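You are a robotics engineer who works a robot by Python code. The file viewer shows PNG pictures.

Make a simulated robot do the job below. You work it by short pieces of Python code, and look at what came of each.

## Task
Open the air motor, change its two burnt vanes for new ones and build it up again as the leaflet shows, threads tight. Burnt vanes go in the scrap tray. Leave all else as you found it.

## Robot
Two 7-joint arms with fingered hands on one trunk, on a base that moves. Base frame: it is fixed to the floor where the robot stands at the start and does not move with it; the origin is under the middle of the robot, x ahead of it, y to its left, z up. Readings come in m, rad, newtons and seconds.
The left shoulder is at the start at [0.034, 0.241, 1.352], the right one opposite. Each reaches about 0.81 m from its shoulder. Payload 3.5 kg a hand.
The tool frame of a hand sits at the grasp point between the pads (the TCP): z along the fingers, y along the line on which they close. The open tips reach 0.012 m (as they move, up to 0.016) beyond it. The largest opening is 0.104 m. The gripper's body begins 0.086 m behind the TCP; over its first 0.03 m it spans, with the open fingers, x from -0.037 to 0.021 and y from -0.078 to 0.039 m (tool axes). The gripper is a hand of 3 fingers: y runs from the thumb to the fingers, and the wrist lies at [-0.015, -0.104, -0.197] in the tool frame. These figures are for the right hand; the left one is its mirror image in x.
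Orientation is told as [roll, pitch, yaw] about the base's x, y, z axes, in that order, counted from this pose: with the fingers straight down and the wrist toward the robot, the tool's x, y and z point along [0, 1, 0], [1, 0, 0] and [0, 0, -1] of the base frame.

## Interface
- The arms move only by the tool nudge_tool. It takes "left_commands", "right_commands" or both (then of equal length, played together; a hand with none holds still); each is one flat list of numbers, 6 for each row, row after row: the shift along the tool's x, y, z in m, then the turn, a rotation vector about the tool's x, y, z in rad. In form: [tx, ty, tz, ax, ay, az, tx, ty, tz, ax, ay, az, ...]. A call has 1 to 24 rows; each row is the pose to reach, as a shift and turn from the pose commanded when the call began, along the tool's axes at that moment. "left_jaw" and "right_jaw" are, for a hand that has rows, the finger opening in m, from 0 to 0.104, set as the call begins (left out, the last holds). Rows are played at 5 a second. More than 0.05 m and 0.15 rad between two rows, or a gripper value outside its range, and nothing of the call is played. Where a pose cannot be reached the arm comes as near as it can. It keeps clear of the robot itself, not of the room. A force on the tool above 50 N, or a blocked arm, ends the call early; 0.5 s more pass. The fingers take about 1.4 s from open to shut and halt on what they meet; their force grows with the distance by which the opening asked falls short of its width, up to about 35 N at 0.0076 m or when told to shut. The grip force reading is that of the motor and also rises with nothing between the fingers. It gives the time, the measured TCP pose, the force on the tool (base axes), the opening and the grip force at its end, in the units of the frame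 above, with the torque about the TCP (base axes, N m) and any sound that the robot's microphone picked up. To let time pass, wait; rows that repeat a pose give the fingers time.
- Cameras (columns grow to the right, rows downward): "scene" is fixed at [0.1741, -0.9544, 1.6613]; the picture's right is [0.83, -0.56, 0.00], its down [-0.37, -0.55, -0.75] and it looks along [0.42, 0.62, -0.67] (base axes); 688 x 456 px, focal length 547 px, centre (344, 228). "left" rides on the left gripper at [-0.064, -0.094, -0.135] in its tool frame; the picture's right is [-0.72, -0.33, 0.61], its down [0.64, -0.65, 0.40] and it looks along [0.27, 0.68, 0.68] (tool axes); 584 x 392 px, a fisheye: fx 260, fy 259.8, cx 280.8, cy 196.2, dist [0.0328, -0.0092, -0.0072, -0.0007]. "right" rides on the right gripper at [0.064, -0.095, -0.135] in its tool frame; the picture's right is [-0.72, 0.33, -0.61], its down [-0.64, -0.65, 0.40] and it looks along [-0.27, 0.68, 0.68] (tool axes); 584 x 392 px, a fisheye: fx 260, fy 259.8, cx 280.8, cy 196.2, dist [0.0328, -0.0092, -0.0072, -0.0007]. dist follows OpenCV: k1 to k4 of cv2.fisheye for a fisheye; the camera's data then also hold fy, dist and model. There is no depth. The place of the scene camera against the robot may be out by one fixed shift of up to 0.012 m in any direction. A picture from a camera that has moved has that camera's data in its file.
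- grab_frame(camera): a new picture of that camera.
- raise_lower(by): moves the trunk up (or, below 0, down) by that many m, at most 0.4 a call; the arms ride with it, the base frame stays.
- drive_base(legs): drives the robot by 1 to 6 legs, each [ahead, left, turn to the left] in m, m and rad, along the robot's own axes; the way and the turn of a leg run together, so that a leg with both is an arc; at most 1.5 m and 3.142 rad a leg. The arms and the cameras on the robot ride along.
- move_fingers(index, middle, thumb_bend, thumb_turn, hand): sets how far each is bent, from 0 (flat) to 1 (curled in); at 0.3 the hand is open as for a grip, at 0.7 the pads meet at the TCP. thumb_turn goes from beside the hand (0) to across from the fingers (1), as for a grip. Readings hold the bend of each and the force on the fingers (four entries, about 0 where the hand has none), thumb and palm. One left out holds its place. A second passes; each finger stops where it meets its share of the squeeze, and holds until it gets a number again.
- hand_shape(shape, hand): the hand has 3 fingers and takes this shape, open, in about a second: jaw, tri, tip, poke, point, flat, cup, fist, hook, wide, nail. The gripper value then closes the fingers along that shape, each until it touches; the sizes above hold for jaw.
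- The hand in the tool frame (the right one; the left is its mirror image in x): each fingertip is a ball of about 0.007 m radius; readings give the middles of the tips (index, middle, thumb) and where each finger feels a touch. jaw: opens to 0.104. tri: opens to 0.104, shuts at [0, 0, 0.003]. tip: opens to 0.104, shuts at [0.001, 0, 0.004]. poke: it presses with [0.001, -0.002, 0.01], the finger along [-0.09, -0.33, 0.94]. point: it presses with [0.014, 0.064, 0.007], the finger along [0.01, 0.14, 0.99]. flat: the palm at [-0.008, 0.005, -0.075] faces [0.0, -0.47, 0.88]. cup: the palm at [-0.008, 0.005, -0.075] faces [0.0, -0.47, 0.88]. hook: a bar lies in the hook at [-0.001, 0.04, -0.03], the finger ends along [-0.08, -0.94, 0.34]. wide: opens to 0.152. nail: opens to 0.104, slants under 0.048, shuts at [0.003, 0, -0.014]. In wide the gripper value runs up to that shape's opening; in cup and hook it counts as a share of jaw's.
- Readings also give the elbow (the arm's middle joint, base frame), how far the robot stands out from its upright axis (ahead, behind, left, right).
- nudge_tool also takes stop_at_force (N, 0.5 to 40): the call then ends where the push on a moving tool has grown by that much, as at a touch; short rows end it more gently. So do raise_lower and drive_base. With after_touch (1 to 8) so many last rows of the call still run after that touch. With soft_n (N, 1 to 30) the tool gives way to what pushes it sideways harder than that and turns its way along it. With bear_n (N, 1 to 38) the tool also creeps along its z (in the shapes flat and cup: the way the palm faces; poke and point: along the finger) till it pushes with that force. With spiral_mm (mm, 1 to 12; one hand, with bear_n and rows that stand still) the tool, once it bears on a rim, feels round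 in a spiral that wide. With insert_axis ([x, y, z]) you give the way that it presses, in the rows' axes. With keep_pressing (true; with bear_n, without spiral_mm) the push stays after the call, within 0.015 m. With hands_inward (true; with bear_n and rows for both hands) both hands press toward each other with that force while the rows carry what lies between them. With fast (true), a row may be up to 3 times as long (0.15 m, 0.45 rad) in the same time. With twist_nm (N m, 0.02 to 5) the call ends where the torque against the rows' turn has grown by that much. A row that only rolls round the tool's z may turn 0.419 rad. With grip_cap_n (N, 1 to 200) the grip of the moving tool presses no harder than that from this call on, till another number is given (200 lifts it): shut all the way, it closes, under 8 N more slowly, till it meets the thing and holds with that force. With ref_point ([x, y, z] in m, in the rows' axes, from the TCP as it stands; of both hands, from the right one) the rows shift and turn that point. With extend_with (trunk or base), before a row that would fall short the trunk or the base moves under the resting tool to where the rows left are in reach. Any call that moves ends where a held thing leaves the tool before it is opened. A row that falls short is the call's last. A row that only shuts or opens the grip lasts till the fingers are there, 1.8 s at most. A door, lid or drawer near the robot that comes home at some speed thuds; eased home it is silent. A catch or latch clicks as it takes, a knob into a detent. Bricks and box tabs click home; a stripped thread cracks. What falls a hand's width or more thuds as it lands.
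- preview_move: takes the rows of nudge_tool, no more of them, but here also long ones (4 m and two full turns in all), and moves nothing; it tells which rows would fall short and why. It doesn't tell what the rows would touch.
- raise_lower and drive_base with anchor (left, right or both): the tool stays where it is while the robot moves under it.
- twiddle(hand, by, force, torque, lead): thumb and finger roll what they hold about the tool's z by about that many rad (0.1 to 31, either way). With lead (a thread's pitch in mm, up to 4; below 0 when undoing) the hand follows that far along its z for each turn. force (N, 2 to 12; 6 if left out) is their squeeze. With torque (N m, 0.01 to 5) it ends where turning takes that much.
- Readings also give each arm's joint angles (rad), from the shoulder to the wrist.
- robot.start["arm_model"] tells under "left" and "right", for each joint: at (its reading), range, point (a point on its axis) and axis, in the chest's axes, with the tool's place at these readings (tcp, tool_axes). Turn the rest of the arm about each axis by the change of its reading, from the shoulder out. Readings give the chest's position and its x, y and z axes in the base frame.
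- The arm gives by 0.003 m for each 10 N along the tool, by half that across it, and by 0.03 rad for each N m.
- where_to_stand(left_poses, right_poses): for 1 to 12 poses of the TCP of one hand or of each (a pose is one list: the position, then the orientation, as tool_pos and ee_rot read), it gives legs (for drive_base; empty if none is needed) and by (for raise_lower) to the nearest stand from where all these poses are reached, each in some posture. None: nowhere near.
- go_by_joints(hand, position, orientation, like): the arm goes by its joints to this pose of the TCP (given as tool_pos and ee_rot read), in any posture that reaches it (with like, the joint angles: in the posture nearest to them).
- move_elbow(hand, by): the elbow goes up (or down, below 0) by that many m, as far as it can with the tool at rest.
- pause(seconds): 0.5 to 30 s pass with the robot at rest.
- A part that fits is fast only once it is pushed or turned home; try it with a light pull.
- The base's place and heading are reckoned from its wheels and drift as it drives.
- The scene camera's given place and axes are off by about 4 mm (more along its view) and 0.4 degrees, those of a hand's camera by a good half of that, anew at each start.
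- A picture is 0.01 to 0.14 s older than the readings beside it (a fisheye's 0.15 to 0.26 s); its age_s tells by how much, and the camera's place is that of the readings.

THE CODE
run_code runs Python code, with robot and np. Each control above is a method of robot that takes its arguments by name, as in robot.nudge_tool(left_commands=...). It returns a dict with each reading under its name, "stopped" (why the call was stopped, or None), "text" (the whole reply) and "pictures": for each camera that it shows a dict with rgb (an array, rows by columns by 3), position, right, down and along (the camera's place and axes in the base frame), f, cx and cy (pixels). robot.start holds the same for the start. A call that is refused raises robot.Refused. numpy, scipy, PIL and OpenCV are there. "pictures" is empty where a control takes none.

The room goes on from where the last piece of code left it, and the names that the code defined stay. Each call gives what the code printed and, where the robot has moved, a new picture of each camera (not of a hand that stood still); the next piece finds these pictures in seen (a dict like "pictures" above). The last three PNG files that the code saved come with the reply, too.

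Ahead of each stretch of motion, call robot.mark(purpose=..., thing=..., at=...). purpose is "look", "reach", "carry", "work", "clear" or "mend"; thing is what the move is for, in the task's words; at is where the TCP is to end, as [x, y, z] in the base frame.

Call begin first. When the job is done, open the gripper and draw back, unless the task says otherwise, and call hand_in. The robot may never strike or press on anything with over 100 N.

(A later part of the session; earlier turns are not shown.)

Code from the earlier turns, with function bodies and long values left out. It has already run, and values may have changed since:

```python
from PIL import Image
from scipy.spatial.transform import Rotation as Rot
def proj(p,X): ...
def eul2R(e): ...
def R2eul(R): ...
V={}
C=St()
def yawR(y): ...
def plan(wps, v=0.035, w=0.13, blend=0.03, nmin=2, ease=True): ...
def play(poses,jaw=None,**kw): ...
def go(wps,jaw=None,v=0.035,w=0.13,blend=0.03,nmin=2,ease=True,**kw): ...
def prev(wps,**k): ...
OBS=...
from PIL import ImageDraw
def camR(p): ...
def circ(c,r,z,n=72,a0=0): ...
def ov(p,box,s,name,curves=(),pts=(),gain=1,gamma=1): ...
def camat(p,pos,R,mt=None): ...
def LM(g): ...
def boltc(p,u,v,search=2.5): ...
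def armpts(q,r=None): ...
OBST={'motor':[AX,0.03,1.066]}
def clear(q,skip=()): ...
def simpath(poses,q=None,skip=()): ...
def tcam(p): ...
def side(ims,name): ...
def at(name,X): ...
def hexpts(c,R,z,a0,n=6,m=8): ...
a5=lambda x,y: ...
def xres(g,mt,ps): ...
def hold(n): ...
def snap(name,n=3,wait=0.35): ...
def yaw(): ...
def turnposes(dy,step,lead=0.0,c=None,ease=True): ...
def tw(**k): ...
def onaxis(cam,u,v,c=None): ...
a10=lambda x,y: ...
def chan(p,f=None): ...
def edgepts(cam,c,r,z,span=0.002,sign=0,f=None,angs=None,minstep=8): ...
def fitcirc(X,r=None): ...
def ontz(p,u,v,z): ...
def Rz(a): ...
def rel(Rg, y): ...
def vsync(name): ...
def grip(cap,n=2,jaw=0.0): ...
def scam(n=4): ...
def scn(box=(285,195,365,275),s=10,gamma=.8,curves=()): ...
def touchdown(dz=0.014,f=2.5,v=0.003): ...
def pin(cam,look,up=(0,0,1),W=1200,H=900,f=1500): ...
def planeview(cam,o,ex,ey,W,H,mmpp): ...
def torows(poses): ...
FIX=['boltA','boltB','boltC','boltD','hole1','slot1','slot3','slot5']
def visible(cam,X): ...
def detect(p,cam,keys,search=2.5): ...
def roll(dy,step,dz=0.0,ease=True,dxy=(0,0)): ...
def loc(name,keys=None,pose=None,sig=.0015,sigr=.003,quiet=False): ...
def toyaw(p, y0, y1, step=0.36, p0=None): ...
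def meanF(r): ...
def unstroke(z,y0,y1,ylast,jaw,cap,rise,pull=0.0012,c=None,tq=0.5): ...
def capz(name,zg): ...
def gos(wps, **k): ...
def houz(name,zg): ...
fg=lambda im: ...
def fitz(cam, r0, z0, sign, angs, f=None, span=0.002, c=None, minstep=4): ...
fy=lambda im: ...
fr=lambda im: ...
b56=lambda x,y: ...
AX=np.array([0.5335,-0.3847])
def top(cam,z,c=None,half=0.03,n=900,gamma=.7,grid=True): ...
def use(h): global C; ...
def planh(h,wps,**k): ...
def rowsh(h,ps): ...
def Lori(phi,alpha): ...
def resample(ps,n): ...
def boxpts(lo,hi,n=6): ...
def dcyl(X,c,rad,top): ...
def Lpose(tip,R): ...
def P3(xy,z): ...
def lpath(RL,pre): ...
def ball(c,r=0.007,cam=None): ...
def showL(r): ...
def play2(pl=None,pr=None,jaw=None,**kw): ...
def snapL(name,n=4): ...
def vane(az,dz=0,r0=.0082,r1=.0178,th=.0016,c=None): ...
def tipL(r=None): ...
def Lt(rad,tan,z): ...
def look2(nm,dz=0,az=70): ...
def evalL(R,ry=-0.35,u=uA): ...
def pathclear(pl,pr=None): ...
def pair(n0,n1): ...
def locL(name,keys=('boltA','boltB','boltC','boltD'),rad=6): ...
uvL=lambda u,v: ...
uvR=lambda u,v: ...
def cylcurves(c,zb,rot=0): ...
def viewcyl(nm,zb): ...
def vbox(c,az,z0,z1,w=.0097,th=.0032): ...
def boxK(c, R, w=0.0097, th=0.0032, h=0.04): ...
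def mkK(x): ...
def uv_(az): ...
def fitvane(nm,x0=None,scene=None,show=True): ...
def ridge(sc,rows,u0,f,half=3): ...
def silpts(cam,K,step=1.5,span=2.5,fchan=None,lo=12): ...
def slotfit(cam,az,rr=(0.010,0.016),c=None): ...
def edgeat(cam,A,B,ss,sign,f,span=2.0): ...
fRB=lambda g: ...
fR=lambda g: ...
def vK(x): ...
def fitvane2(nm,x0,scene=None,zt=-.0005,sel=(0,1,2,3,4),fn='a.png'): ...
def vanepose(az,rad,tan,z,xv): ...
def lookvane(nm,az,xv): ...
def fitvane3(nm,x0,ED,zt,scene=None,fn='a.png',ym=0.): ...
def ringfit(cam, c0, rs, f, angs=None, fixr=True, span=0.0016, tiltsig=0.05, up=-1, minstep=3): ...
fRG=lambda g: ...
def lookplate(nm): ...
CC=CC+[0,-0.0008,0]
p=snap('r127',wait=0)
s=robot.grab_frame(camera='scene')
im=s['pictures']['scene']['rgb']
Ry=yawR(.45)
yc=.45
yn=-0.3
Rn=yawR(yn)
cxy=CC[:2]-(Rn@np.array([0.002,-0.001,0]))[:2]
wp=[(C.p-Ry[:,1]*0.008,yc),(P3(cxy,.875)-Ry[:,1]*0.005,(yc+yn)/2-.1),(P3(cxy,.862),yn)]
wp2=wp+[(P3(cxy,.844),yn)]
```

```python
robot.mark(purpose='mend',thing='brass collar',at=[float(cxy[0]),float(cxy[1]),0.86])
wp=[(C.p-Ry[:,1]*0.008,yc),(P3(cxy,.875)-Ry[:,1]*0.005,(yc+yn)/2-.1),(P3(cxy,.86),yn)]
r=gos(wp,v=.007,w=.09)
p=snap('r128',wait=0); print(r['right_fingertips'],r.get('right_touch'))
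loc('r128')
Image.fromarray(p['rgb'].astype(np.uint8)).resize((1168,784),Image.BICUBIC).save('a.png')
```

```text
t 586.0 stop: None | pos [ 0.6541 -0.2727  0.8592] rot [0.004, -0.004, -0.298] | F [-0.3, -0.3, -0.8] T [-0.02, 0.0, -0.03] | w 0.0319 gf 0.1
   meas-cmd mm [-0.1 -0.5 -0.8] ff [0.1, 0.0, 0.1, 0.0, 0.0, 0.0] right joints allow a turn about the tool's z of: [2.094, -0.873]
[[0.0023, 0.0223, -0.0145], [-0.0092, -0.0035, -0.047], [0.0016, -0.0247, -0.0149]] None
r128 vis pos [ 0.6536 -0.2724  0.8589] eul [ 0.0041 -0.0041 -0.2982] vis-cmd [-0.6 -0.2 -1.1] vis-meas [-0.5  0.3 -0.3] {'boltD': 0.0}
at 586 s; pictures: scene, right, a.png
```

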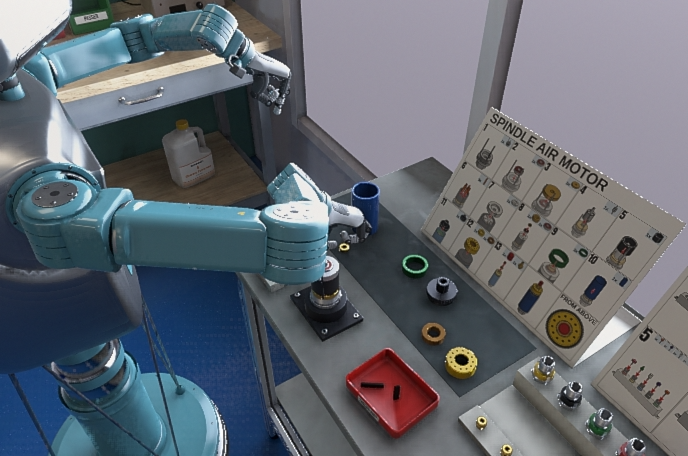

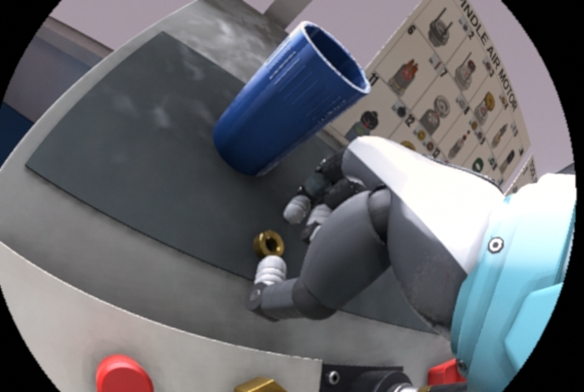

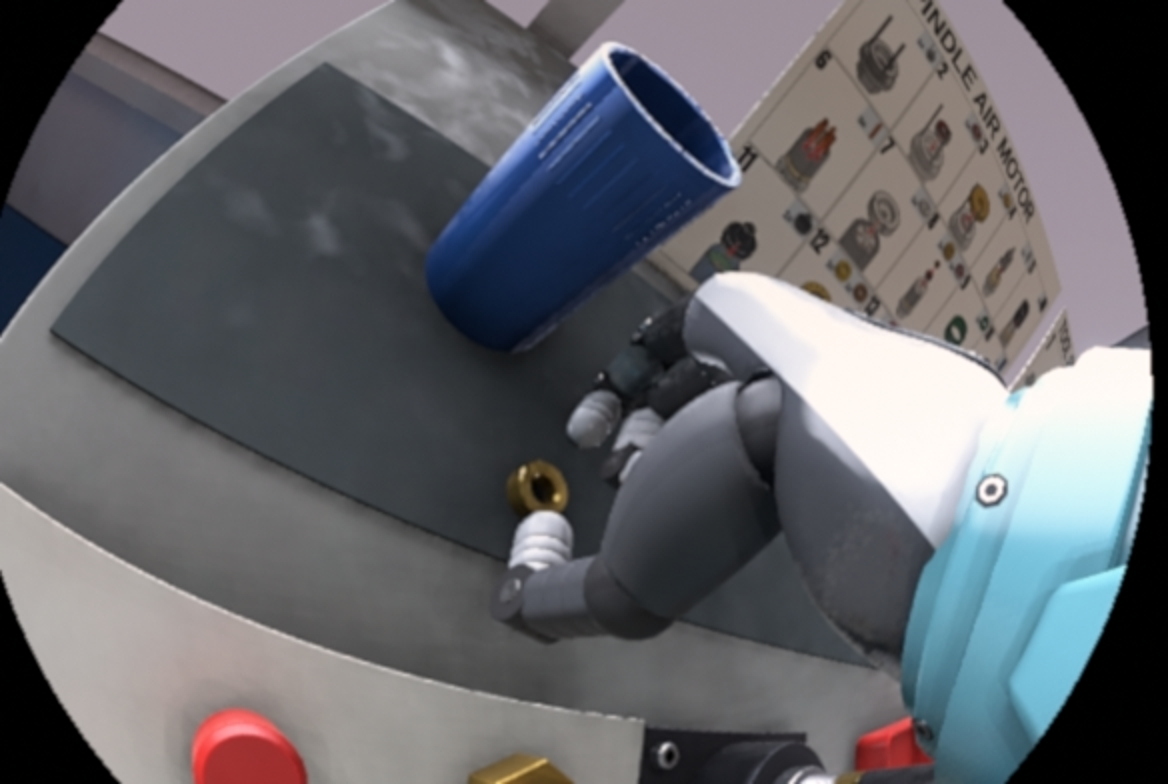

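```python
cam=V['r128']['cam']; pos,R=V['r128']['pose']
x,n,e=ringfit(cam,np.r_[CC[:2],.861],[(.0053,1),(.010,-1)],fRB,fixr=True,tiltsig=.005); print(x,n,e, 'tool',R.T@(x[:3]-pos))
x2,n,e=ringfit(cam,np.r_[CC[:2],.861],[(.0053,1),(.010,-1)],fRB,fixr=False,tiltsig=.005); print(x2,n,e, 'tool',R.T@(x2[:3]-pos))
ov(cam,np.array((235,190,325,290)),10,'a.png',[circ(x2,.010,.861),circ(x2,.0053,.861),circ(x2,.010,.853)],gamma=.7)
ov(cam,np.array((200,10,390,190)),5,'b.png',[circ((.7315,-.2385),.0288,.962),circ((.7315,-.2385),.0288,.853)],gamma=.7)
```

```text
[ 0.6564 -0.274   0.8551 -0.0029 -0.0005  0.0049  0.0104] 66 0.28 tool [-0.0007  0.0031  0.0039]
[ 0.6532 -0.2701  0.861  -0.0033 -0.0004  0.0047  0.0099] 66 0.28 tool [ 0.0021 -0.0011 -0.002 ]
at 586 s; pictures: a.png, b.png
```

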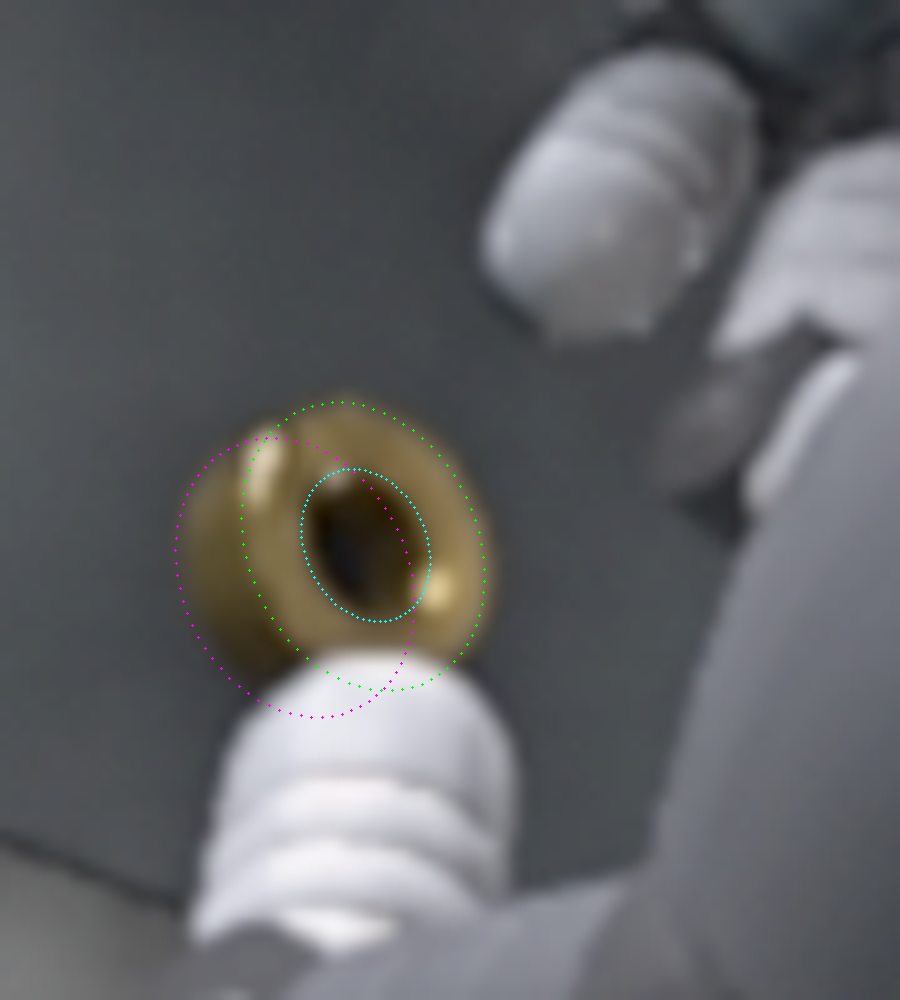

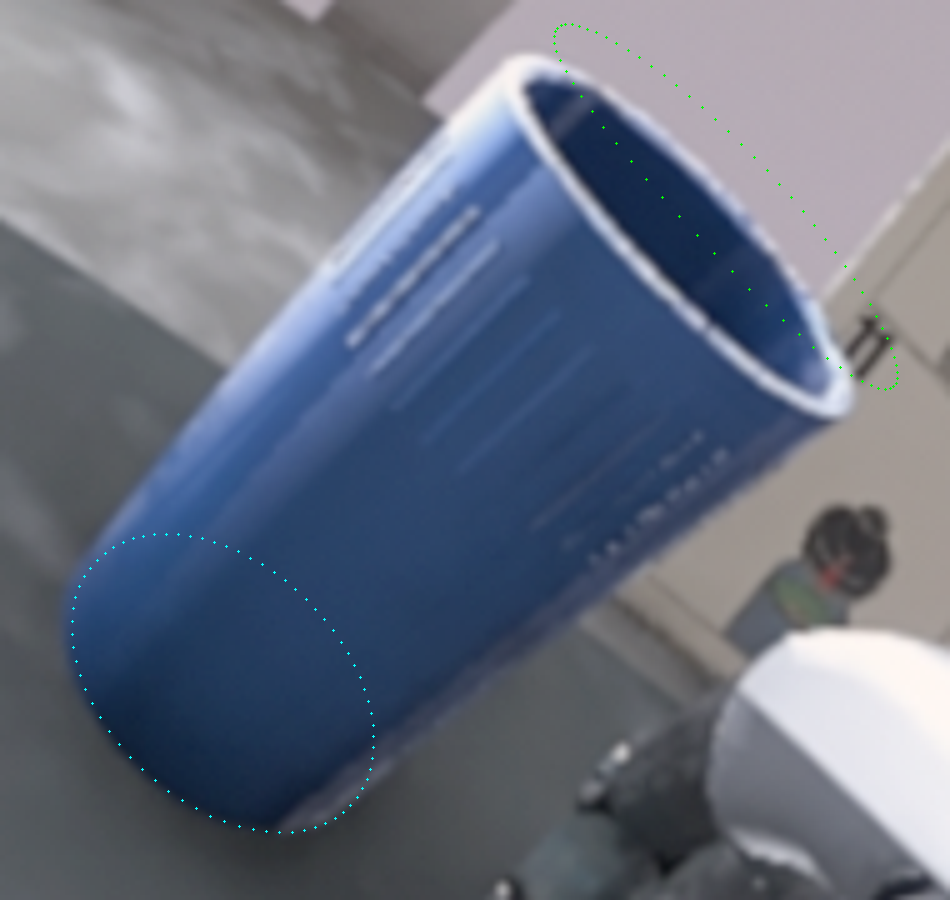

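```python
r=go([(C.p+[0,0,-0.02],None)],v=0.003,stop_at_force=3,ease=False)
p=snap('r129',wait=0); print(r['right_fingertips'],r.get('right_touch'))
pos=np.array(r['right_tool_pos']); R=eul2R(r['right_ee_rot']); cam=camat(p,pos,R)
x2,n,e=ringfit(cam,np.r_[CC[:2],.861],[(.0047,1),(.0099,-1)],fRB,fixr=False,tiltsig=.005); print(x2,n,e, 'tool',R.T@(x2[:3]-pos))
ov(cam,np.array((235,170,345,290)),8,'a.png',[circ(x2,.010,.861)],gamma=.7)
```

```text
t 588.0 stop: stopped in row 7 (right hand): the force on the tool changed by as much as was asked; the commanded pose now lies on the row's line, as far along as the tool got | pos [ 0.6553 -0.2729  0.8455] rot [0.004, -0.005, -0.298] | F [-0.5, 0.1, 0.5] T [-0.01, -0.05, -0.01] | w 0.0311 gf 0.0
   meas-cmd mm [0. 0. 0.] ff [1.6, 0.0, 0.0, 0.0, 0.0, 0.1] right joints allow a turn about the tool's z of: [2.269, -0.873] / stopped in row 7 (right hand): the force on the tool changed by as much as was asked; the commanded pose now lies on the row's line, as far along as the tool got
[[0.0026, 0.0221, -0.0137], [-0.0092, -0.0035, -0.047], [0.0029, -0.0229, -0.0151]] [[0.0061, 0.019, -0.0069], None, None]
[ 0.6546 -0.2705  0.861  -0.002  -0.0019  0.0048  0.0103] 70 0.28 tool [ 0.0021 -0.0013 -0.0155]
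at 588 s; pictures: scene, right, a.png
```

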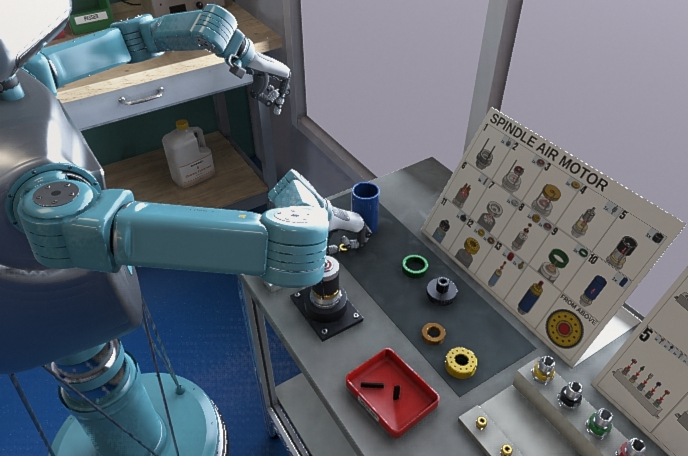

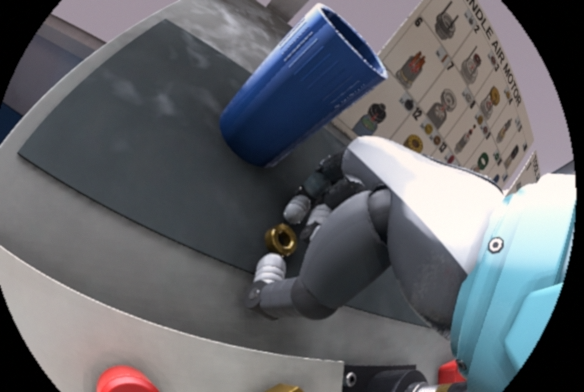

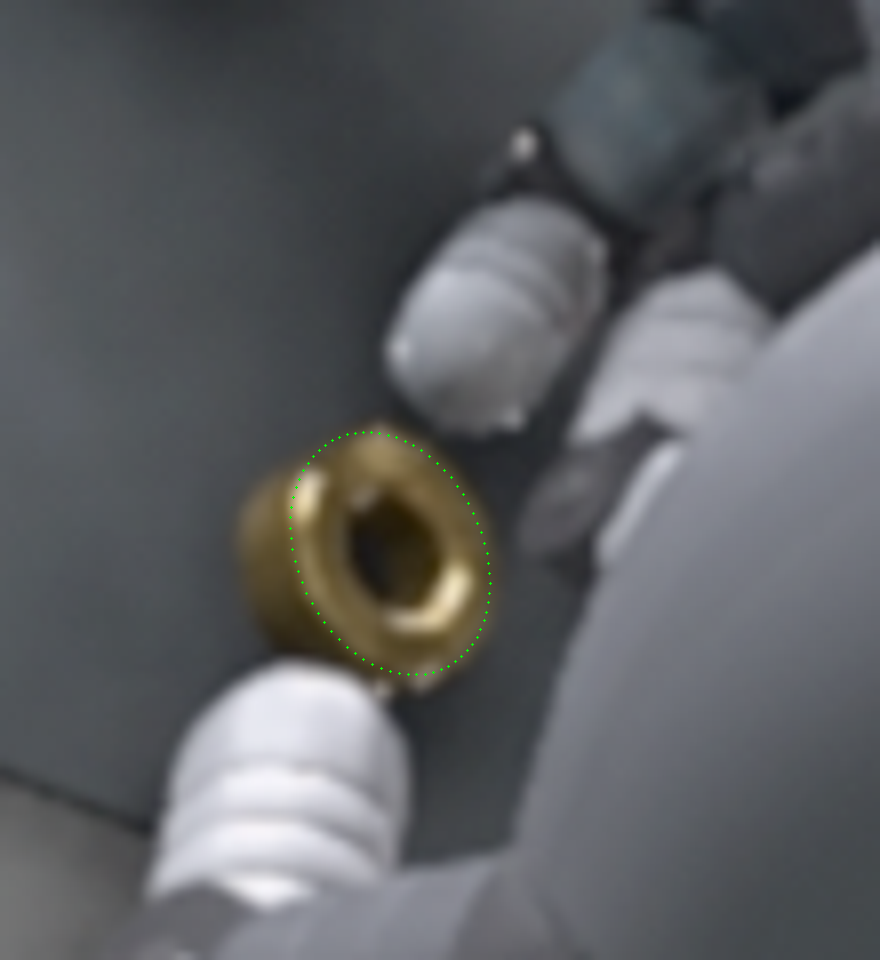

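```python
r=play(hold(3),jaw=0.0,grip_cap_n=5,bear_n=3)
print(r['right_fingertips'],r.get('right_touch'))
p=snap('r130',wait=0)
pos=np.array(r['right_tool_pos']); R=eul2R(r['right_ee_rot']); cam=camat(p,pos,R)
x2,n,e=ringfit(cam,np.r_[.6546,-.2705,.861],[(.0047,1),(.0099,-1)],fRB,fixr=False,tiltsig=.05); print(x2,n,e, 'tool',R.T@(x2[:3]-pos))
ov(cam,np.array((235,170,345,290)),8,'a.png',[circ(x2,.010,.861)],gamma=.7)
```

```text
t 589.9 stop: None | pos [ 0.6551 -0.2728  0.8455] rot [0.003, -0.007, -0.298] | F [0.5, -1.7, 3.4] T [0.02, -0.07, -0.05] | w 0.0146 gf 4.4
   meas-cmd mm [0. 0. 0.] ff [6.9, 0.0, 0.0, 0.0, 5.2, 0.1] right joints allow a turn about the tool's z of: [2.269, -0.873]
[[0.003, 0.0141, -0.0138], [-0.0086, -0.0044, -0.0546], [0.0031, -0.0155, -0.0151]] [[0.0032, 0.01, -0.0103], None, [0.0038, -0.0101, -0.0158]]
[ 0.6552 -0.2696  0.861  -0.0192  0.1027  0.0048  0.0103] 59 0.27 tool [ 0.0031 -0.0008 -0.0155]
at 590 s; pictures: scene, right, a.png
```

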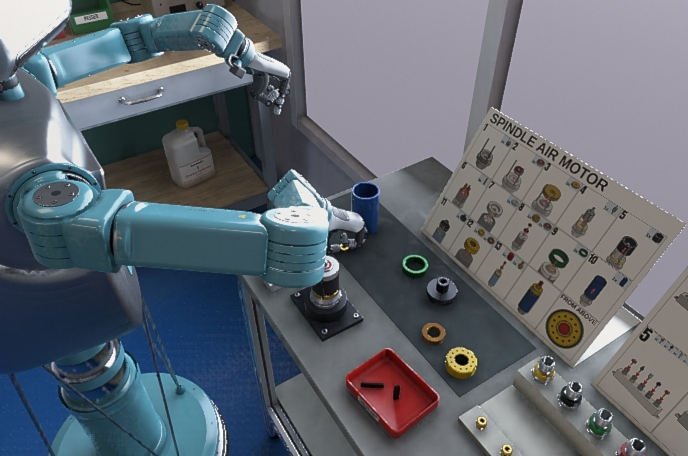

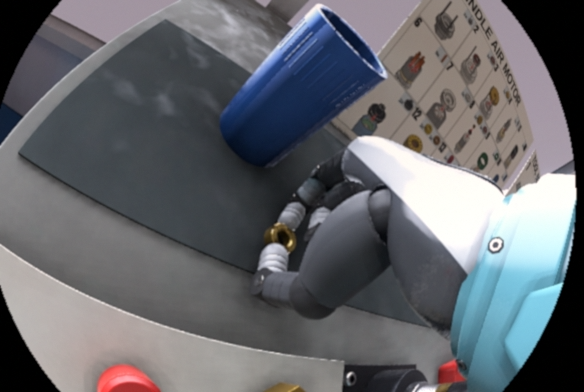

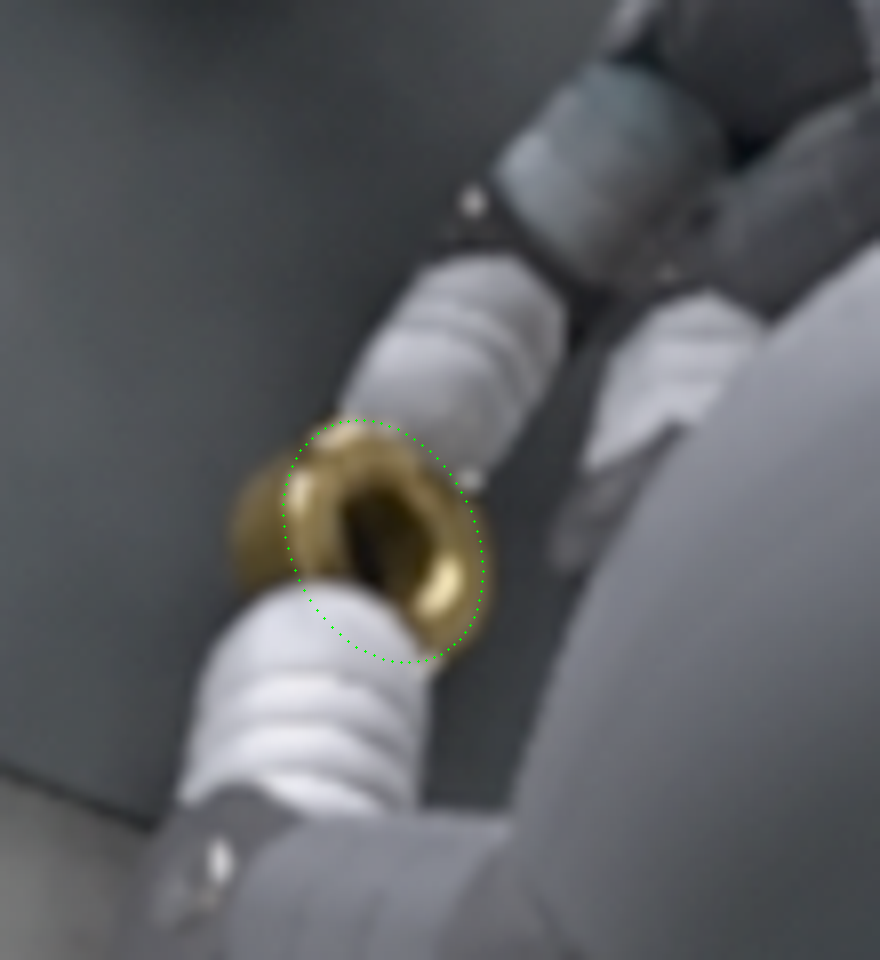

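```python
robot.mark(purpose='carry',thing='brass collar',at=[float(AX[0]),float(AX[1]),0.97])
p0=C.p.copy()
ps=[(p0+[0,0,z],C.R) for z in (0.003,0.008,0.015,0.023,0.03,0.033,0.033)]
r=play(ps)
print(r['right_fingertips'],r.get('right_touch'))
p=snap('r131',wait=0)
tc=tcam(p)
ov(tc,np.array((235,170,345,290)),8,'a.png',[],gamma=.7)
```

```text
t 591.4 stop: None | pos [ 0.6543 -0.2714  0.8762] rot [0.004, -0.003, -0.298] | F [-1.1, -0.9, -0.1] T [0.02, 0.01, 0.01] | w 0.014 gf 4.6
   meas-cmd mm [-0.8  1.4 -2.3] ff [4.1, 0.1, 0.0, 0.0, 4.2, 0.0] right joints allow a turn about the tool's z of: [2.094, -0.873]
[[0.0035, 0.0145, -0.0126], [-0.0086, -0.0033, -0.0556], [0.0031, -0.0155, -0.0151]] [[0.0026, 0.0089, -0.0124], None, [0.0043, -0.0101, -0.0148]]
at 591 s; pictures: scene, right, a.png
```

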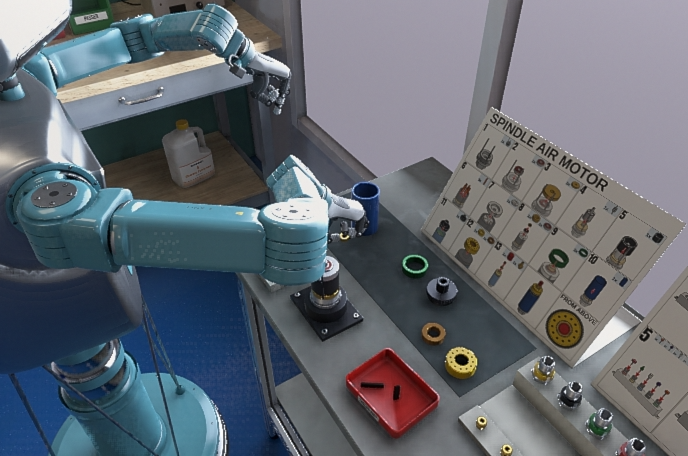

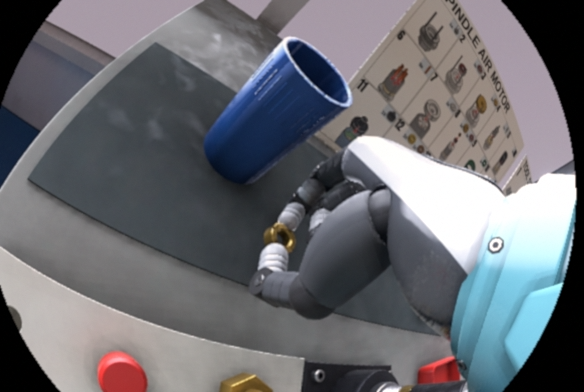

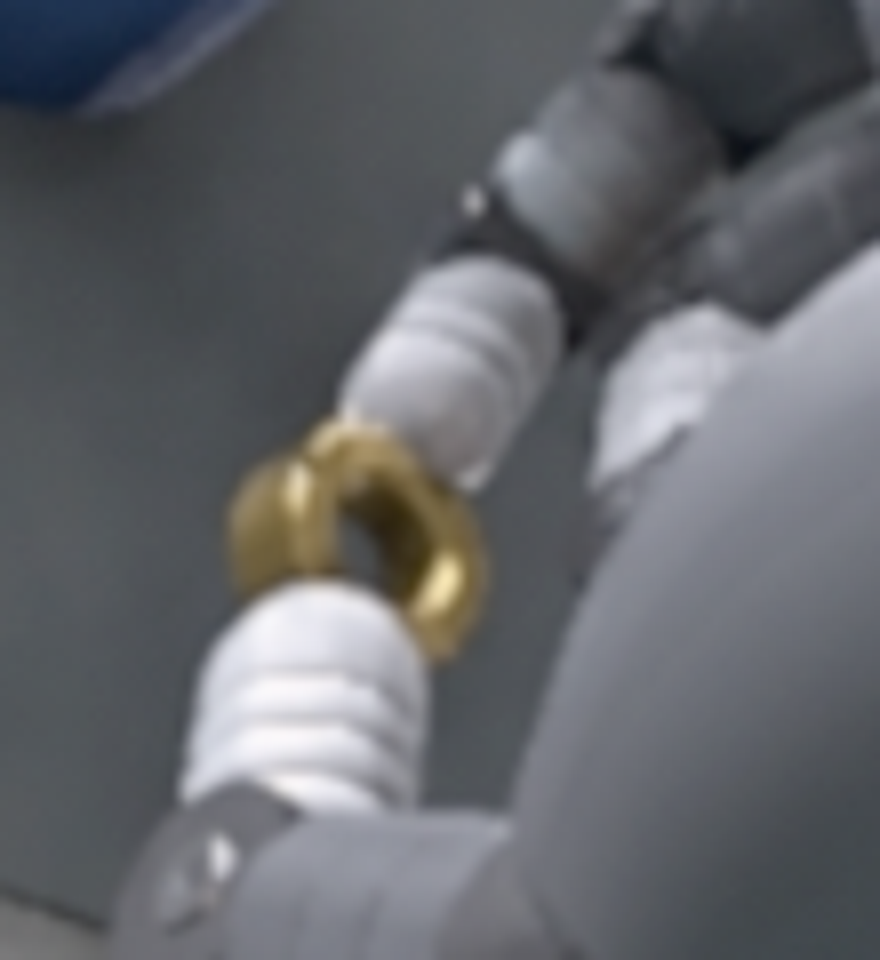

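```python
for k in list(V)[-22:]:
    if 'pose' in V[k]: print(k,V[k]['pose'][0],round(R2eul(V[k]['pose'][1])[2],2),list(OBS.get(k,{})))
print(FIX)
x,n,e=ringfit(tc,np.r_[.0033,-.0006,-.0155],[(.0048,1),(.0103,-1)],fRB,fixr=False,tiltsig=.05); print(x,n,e)
ov(tc,np.array((250,205,310,265)),14,'a.png',[circ(x,.0103,-.0155),circ(x,.0048,-.0155),circ(x,.0103,-.0075),circ(x,.0048,-.0075)],gamma=.7)
```

```text
r113 [ 0.537  -0.3995  1.0055] 0.17 ['boltA', 'boltB', 'boltD', 'hole1', 'slot1', 'slot3', 'slot5']
r114 [ 0.5366 -0.3995  0.9963] 0.17 ['boltA', 'boltB', 'boltD', 'hole1', 'slot1', 'slot3', 'slot5']
r115 [ 0.5357 -0.3995  0.9907] 0.17 ['boltA', 'boltB', 'boltD', 'hole1', 'slot1', 'slot3', 'slot5']
r116 [ 0.5359 -0.3996  0.9794] 0.17 ['boltA', 'boltB', 'boltD', 'hole1', 'slot1', 'slot3', 'slot5']
r117 [ 0.547  -0.3957  1.0125] 0.15 ['boltA', 'boltB', 'boltD', 'hole1', 'slot1', 'slot3', 'slot5']
r118 [ 0.6746 -0.3366  0.8926] -0.0 ['boltD']
r119 [ 0.6714 -0.3353  0.8646] 0.0 []
r120 [ 0.5326 -0.384   0.9959] 0.0 ['boltA', 'boltB', 'boltD', 'hole1', 'slot3', 'slot5']
r121 [ 0.5334 -0.3828  0.9705] -0.01 ['boltA', 'boltB', 'boltD', 'hole1', 'slot3', 'slot5']
r122 [ 0.5482 -0.3713  1.01  ] 0.04 ['boltA', 'boltB', 'boltD', 'hole1', 'slot3', 'slot5']
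r123 [ 0.6562 -0.27    0.8896] 0.44 ['hole1']
r124 [ 0.6542 -0.2697  0.8648] 0.45 ['hole1']
r125 [ 0.6545 -0.2699  0.881 ] 0.45 ['hole1']
r126 [ 0.6544 -0.2702  0.8774] 0.46 ['hole1']
r128 [ 0.6536 -0.2724  0.8589] -0.3 ['boltD']
['boltA', 'boltB', 'boltC', 'boltD', 'hole1', 'slot1', 'slot3', 'slot5']
[ 0.0033 -0.0009 -0.0155  0.1007 -0.0115  0.0051  0.0102] 57 0.24
at 591 s; pictures: a.png
```

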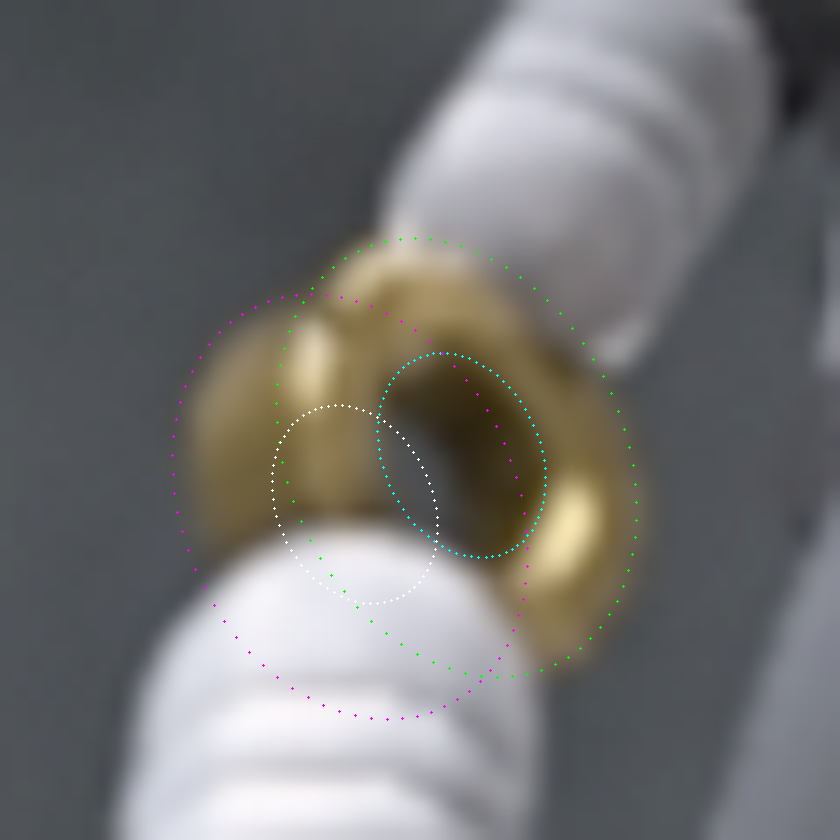

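```python
oc=np.array([0.003,-0.0006,0]); t0=AX-(yawR(0)@oc)[:2]
wp=[(P3(C.p[:2]+[-.012,-.008],.96),-0.25),(P3((t0+C.p[:2])/2,1.005),-0.12),(P3(t0+[.003,.003],1.0),0.0),(P3(t0,.982),0.0)]
print(simpath(plan(wp,v=.03)))
r=gos(wp,v=.028)
print(r['right_fingertips'],r.get('right_touch'))
p=snap('r132',wait=0); loc('r132'); cam=p['cam']; tc=tcam(p)
pos,R=p['pose']
print('AX in tool',R.T@(P3(AX,.9815)-pos))
a=ov(cam,np.array((225,195,335,295)),8,'a.png',[circ(AX,.005,.9815),circ(AX,.0255,.9702)],gamma=.7)
ov(tc,np.array((250,205,310,265)),14,'b.png',[circ(x,.0103,-.0155),circ(x,.0048,-.0155),circ(x,.0103,-.0075),circ(x,.0048,-.0075)],gamma=.7)
```

```text
(array([ 1.6396,  1.5045, -1.5165,  2.389 ,  1.0228, -1.1716,  0.9978]), np.float64(1.5626177534215748e-05), (np.float64(0.015), 'housing', 14))
t 594.0 stop: None | pos [ 0.5332 -0.389   0.9799] rot [-0.003, 0.008, 0.0] | F [0.8, -0.5, -0.2] T [0.02, -0.01, -0.03] | w 0.014 gf 4.5
   meas-cmd mm [-0.9 -1.3 -2.1] ff [4.6, 0.0, 0.0, 0.0, 4.6, 0.0] right joints allow a turn about the tool's z of: [1.92, -3.84]
[[0.0035, 0.0145, -0.0126], [-0.0092, -0.0031, -0.0577], [0.0026, -0.0158, -0.0149]] [[0.0017, 0.0089, -0.0127], None, [0.0029, -0.0103, -0.015]]
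r132 vis pos [ 0.5339 -0.3878  0.9823] eul [-0.0019  0.0068 -0.0003] vis-cmd [-0.2 -0.1  0.3] vis-meas [0.7 1.2 2.4] {'boltA': 0.0, 'boltB': 0.0, 'boltD': 0.2, 'hole1': 0.1, 'slot3': 0.1, 'slot5': 0.1}
AX in tool [ 0.0031 -0.0004  0.0008]
at 594 s; pictures: scene, right, a.png, b.png
```

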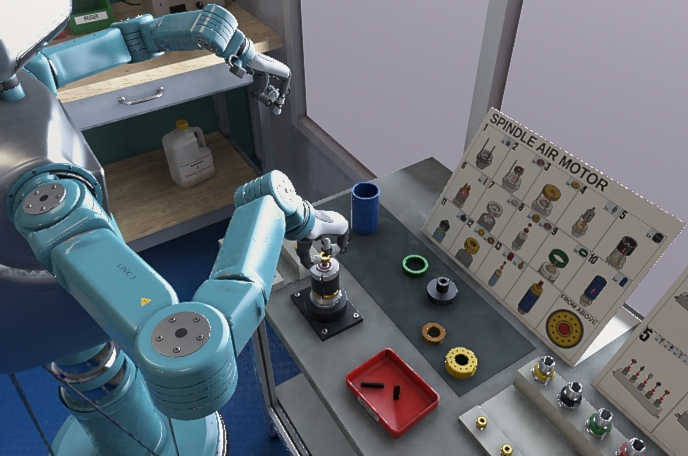

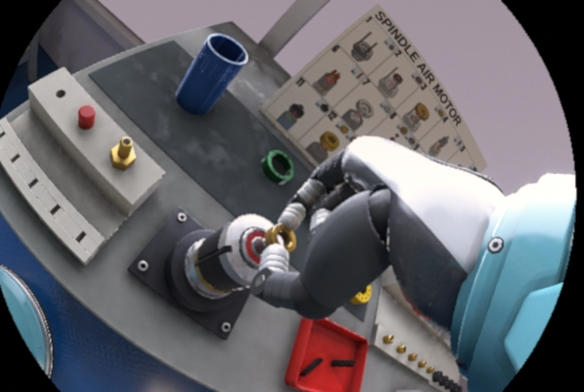

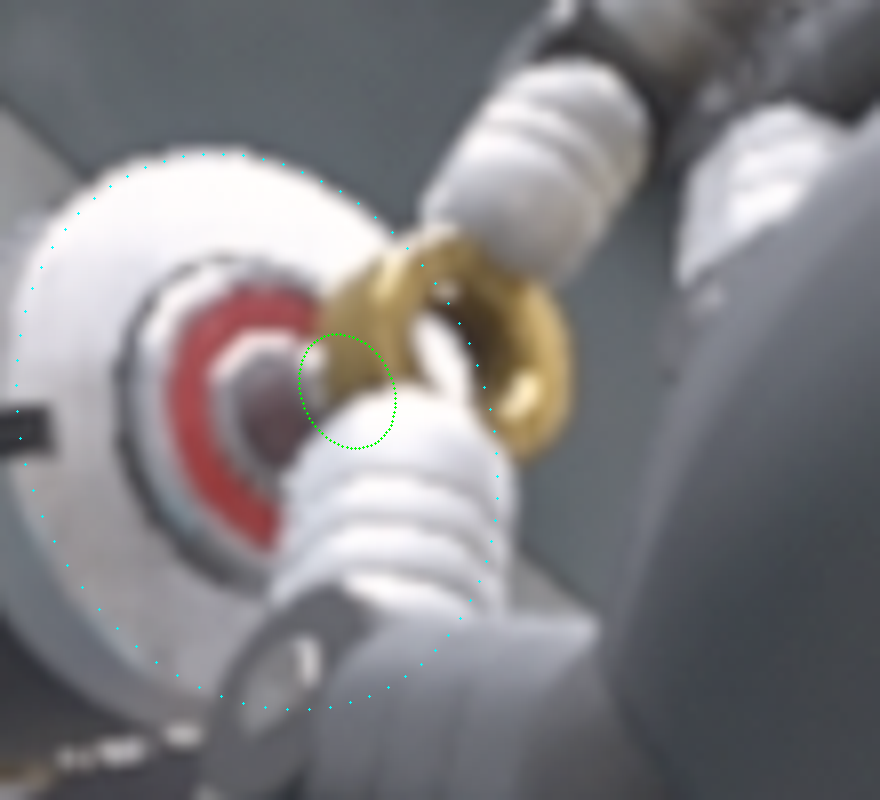

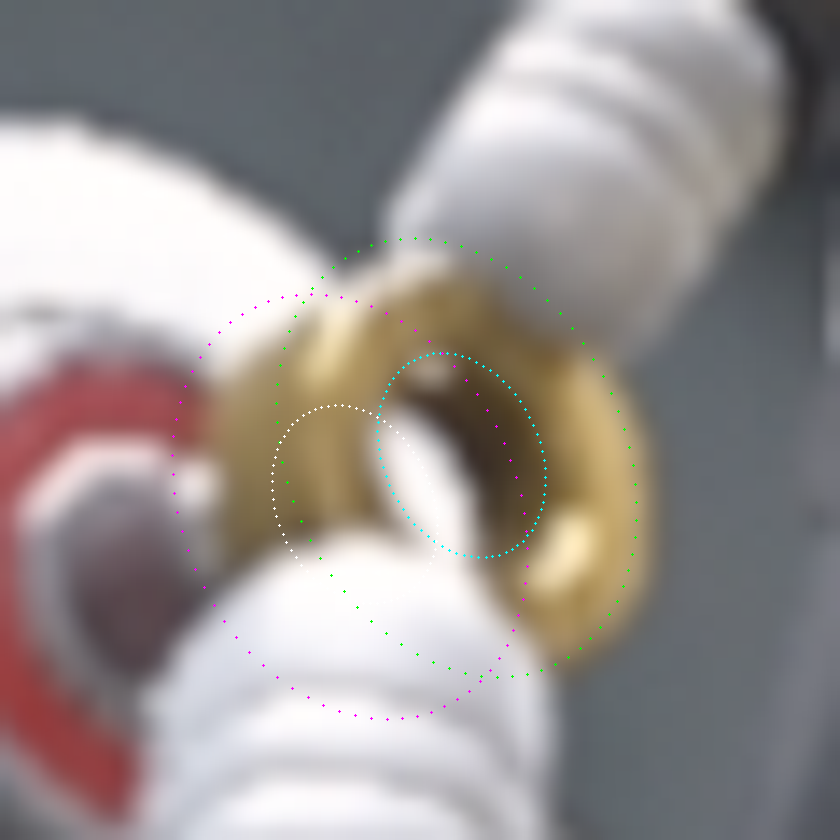

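```python
def rays(cam,box,ss=3):
    us=(np.arange(box[0]*ss,box[2]*ss)+.5)/ss-.5; vs=(np.arange(box[1]*ss,box[3]*ss)+.5)/ss-.5
    U,W=np.meshgrid(us,vs); 
    return U,W
def tubesil(cam,x,ro,ri,h,ch=.0008):
    # x: centre xyz (mid height), tilt x,y ; returns outer hull polygon and see-through polygons
    Rm=Rot.from_rotvec([x[3],x[4],0]).as_matrix()
    def c(r,z): return proj(cam,x[:3]+circ((0,0),r,z,90)@Rm.T)
    out=np.vstack([c(ro,h/2-ch),c(ro,-h/2+ch),c(ro-ch,h/2),c(ro-ch,-h/2),c(ro-.3*ch,h/2-.3*ch),c(ro-.3*ch,-h/2+.3*ch)])
    return out,c(ri,h/2-ch*.5),c(ri,-h/2+ch*.5)
ims=[]
for nm in ['r129','r130','r131','r132']:
    g=V[nm]['rgb'].astype(float); b=(g[...,0]-g[...,2])/(g[...,0]+g[...,2]+10)
    im=Image.fromarray(np.clip(b*500+20,0,255).astype(np.uint8)).crop((255,212,305,262)).resize((600,600),Image.BICUBIC).convert('RGB')
    d=ImageDraw.Draw(im)
    for k in range(0,50,5): d.line([k*12,0,k*12,8],fill='red'); d.line([0,k*12,8,k*12],fill='red')
    o,t,bo=tubesil(tcam(V[nm]),np.array([.0021,-.0013,-.0115,0,0]),.0103,.005,.008)
    from scipy.spatial import ConvexHull
    for pts,col in [(o[ConvexHull(o).vertices],'lime'),(t,'cyan'),(bo,'magenta')]:
        for u,v in (pts+.5-[255,212])*12: d.ellipse([u-1,v-1,u+1,v+1],fill=col)
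    ims.append(np.array(im))
Image.fromarray(np.vstack([np.hstack(ims[:2]),np.hstack(ims[2:])])).save('a.png')
```

```text
at 594 s; pictures: a.png
```

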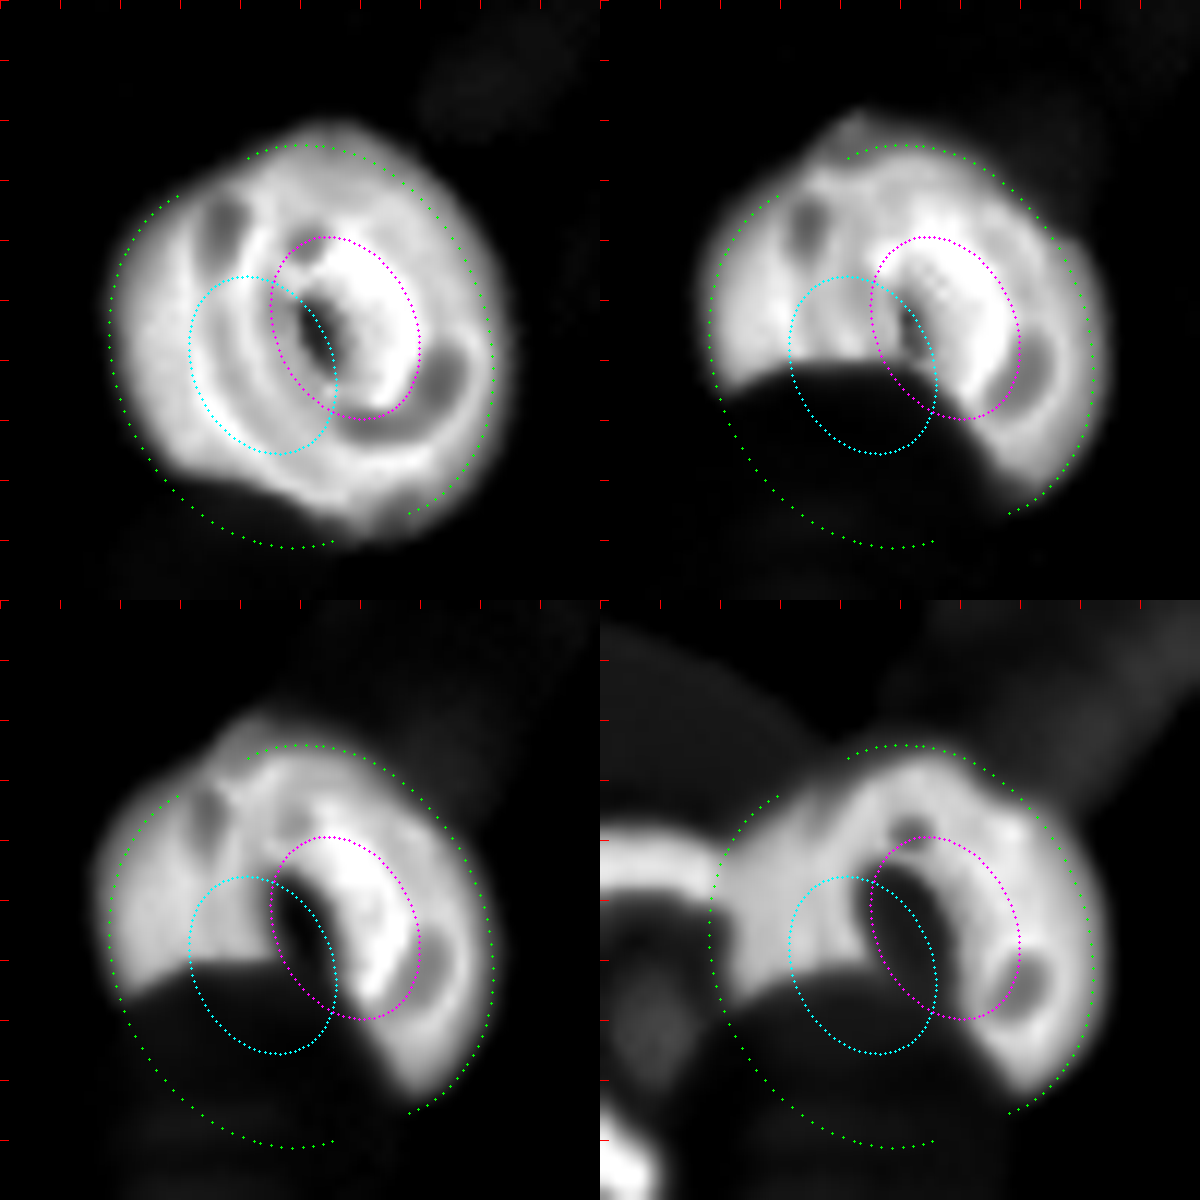

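```python
oc=np.array([0.002,-0.0009,0]); t0=AX-(yawR(0)@oc)[:2]
vsync('r132')
d=t0-C.p[:2]; print(d)
r=gos([(P3(C.p[:2]+d*.85,.9755),0.0)],v=.003,stop_at_force=1.5)
p=snap('r133',wait=0); loc('r133'); pos,R=p['pose']
print('AX in tool',R.T@(P3(AX,.9815)-pos),r['right_fingertips'],r.get('right_touch'))
ov(p['cam'],np.array((225,195,335,295)),8,'a.png',[circ(AX,.005,.9815),circ(AX,.0255,.9702)],gamma=.7)
```

```text
[0.0005 0.0011]
t 595.3 stop: None | pos [ 0.5342 -0.3857  0.9729] rot [0.002, 0.0, -0.005] | F [1.1, -0.9, -0.1] T [0.01, -0.03, -0.04] | w 0.014 gf 4.6
   meas-cmd mm [-0.1  1.2 -2.6] ff [4.7, 0.1, 0.0, 0.1, 4.6, 0.0] right joints allow a turn about the tool's z of: [1.92, -3.84]
r133 vis pos [ 0.5335 -0.386   0.9743] eul [ 0.0035  0.0007 -0.0023] vis-cmd [-0.8  0.8 -1.2] vis-meas [-0.7 -0.3  1.4] {'boltA': 0.1, 'boltB': 0.1, 'boltD': 0.1, 'hole1': 0.1, 'slot3': 0.1, 'slot5': 0.1}
AX in tool [ 0.0014 -0.     -0.0072] [[0.0035, 0.0145, -0.0126], [-0.0092, -0.0031, -0.0577], [0.0026, -0.0158, -0.0149]] [[0.0018, 0.009, -0.0119], None, [0.0024, -0.0099, -0.0148]]
at 595 s; pictures: scene, right, a.png
```

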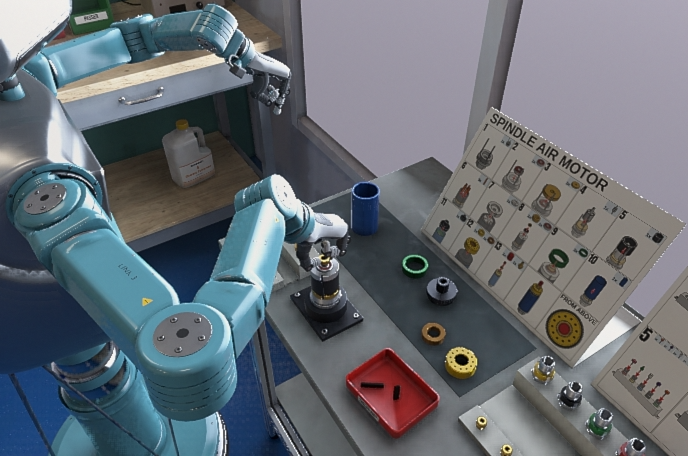

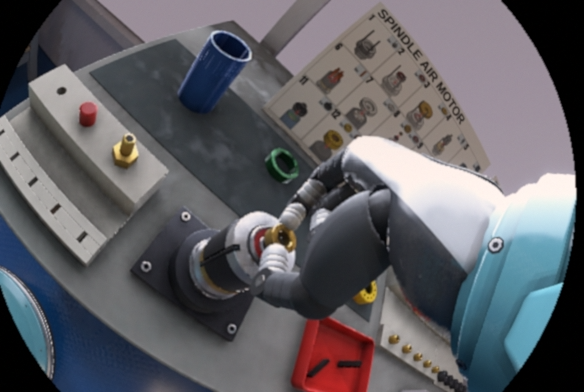

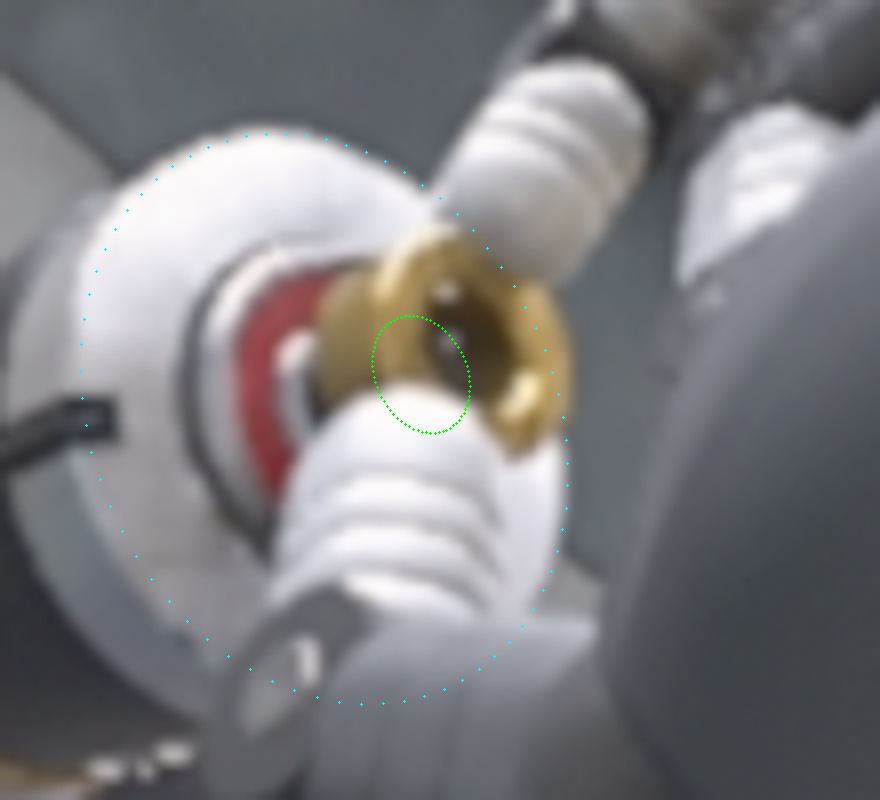

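```python
vsync('r133')
r=go([(P3(C.p[:2]+[.0007,-.0003],.9733),0.0),(P3(C.p[:2]+[.0007,-.0003],.961),0.0)],v=.002,stop_at_force=3,blend=0,ease=False)
p=snap('r134',wait=0); loc('r134'); pos,R=p['pose']
print('AX in tool',R.T@(P3(AX,.9815)-pos),r['right_fingertips'],r.get('right_touch'))
ov(p['cam'],np.array((225,195,335,295)),8,'a.png',[circ(AX,.005,.9815),circ(AX,.0255,.9702),circ(AX,.010,.9805)],gamma=.7)
```

```text
t 597.2 stop: stopped in row 7 (right hand): the force on the tool changed by as much as was asked; the commanded pose now lies on the row's line, as far along as the tool got | pos [ 0.5343 -0.386   0.9675] rot [0.002, -0.002, -0.005] | F [0.5, -0.8, 0.9] T [0.02, -0.03, 0.01] | w 0.0145 gf 4.8
   meas-cmd mm [0. 0. 0.] ff [5.5, 0.0, 0.0, 0.0, 5.4, 0.1] right joints allow a turn about the tool's z of: [1.92, -3.84] / stopped in row 7 (right hand): the force on the tool changed by as much as was asked; the commanded pose now lies on the row's line, as far along as the tool got
r134 vis pos [ 0.5344 -0.3854  0.9662] eul [ 0.0038 -0.0026 -0.0023] vis-cmd [ 0.1  0.6 -1.3] vis-meas [ 0.1  0.6 -1.3] {'boltA': 0.2, 'boltB': 0.1, 'boltD': 0.1, 'hole1': 0.1, 'slot3': 0.1, 'slot5': 0.1}
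AX in tool [ 0.0008 -0.0008 -0.0153] [[0.0026, 0.0144, -0.0137], [-0.0092, -0.0031, -0.0577], [0.0026, -0.0158, -0.0149]] [[0.0017, 0.0082, -0.0105], None, [0.003, -0.0103, -0.0152]]
at 597 s; pictures: scene, right, a.png
```

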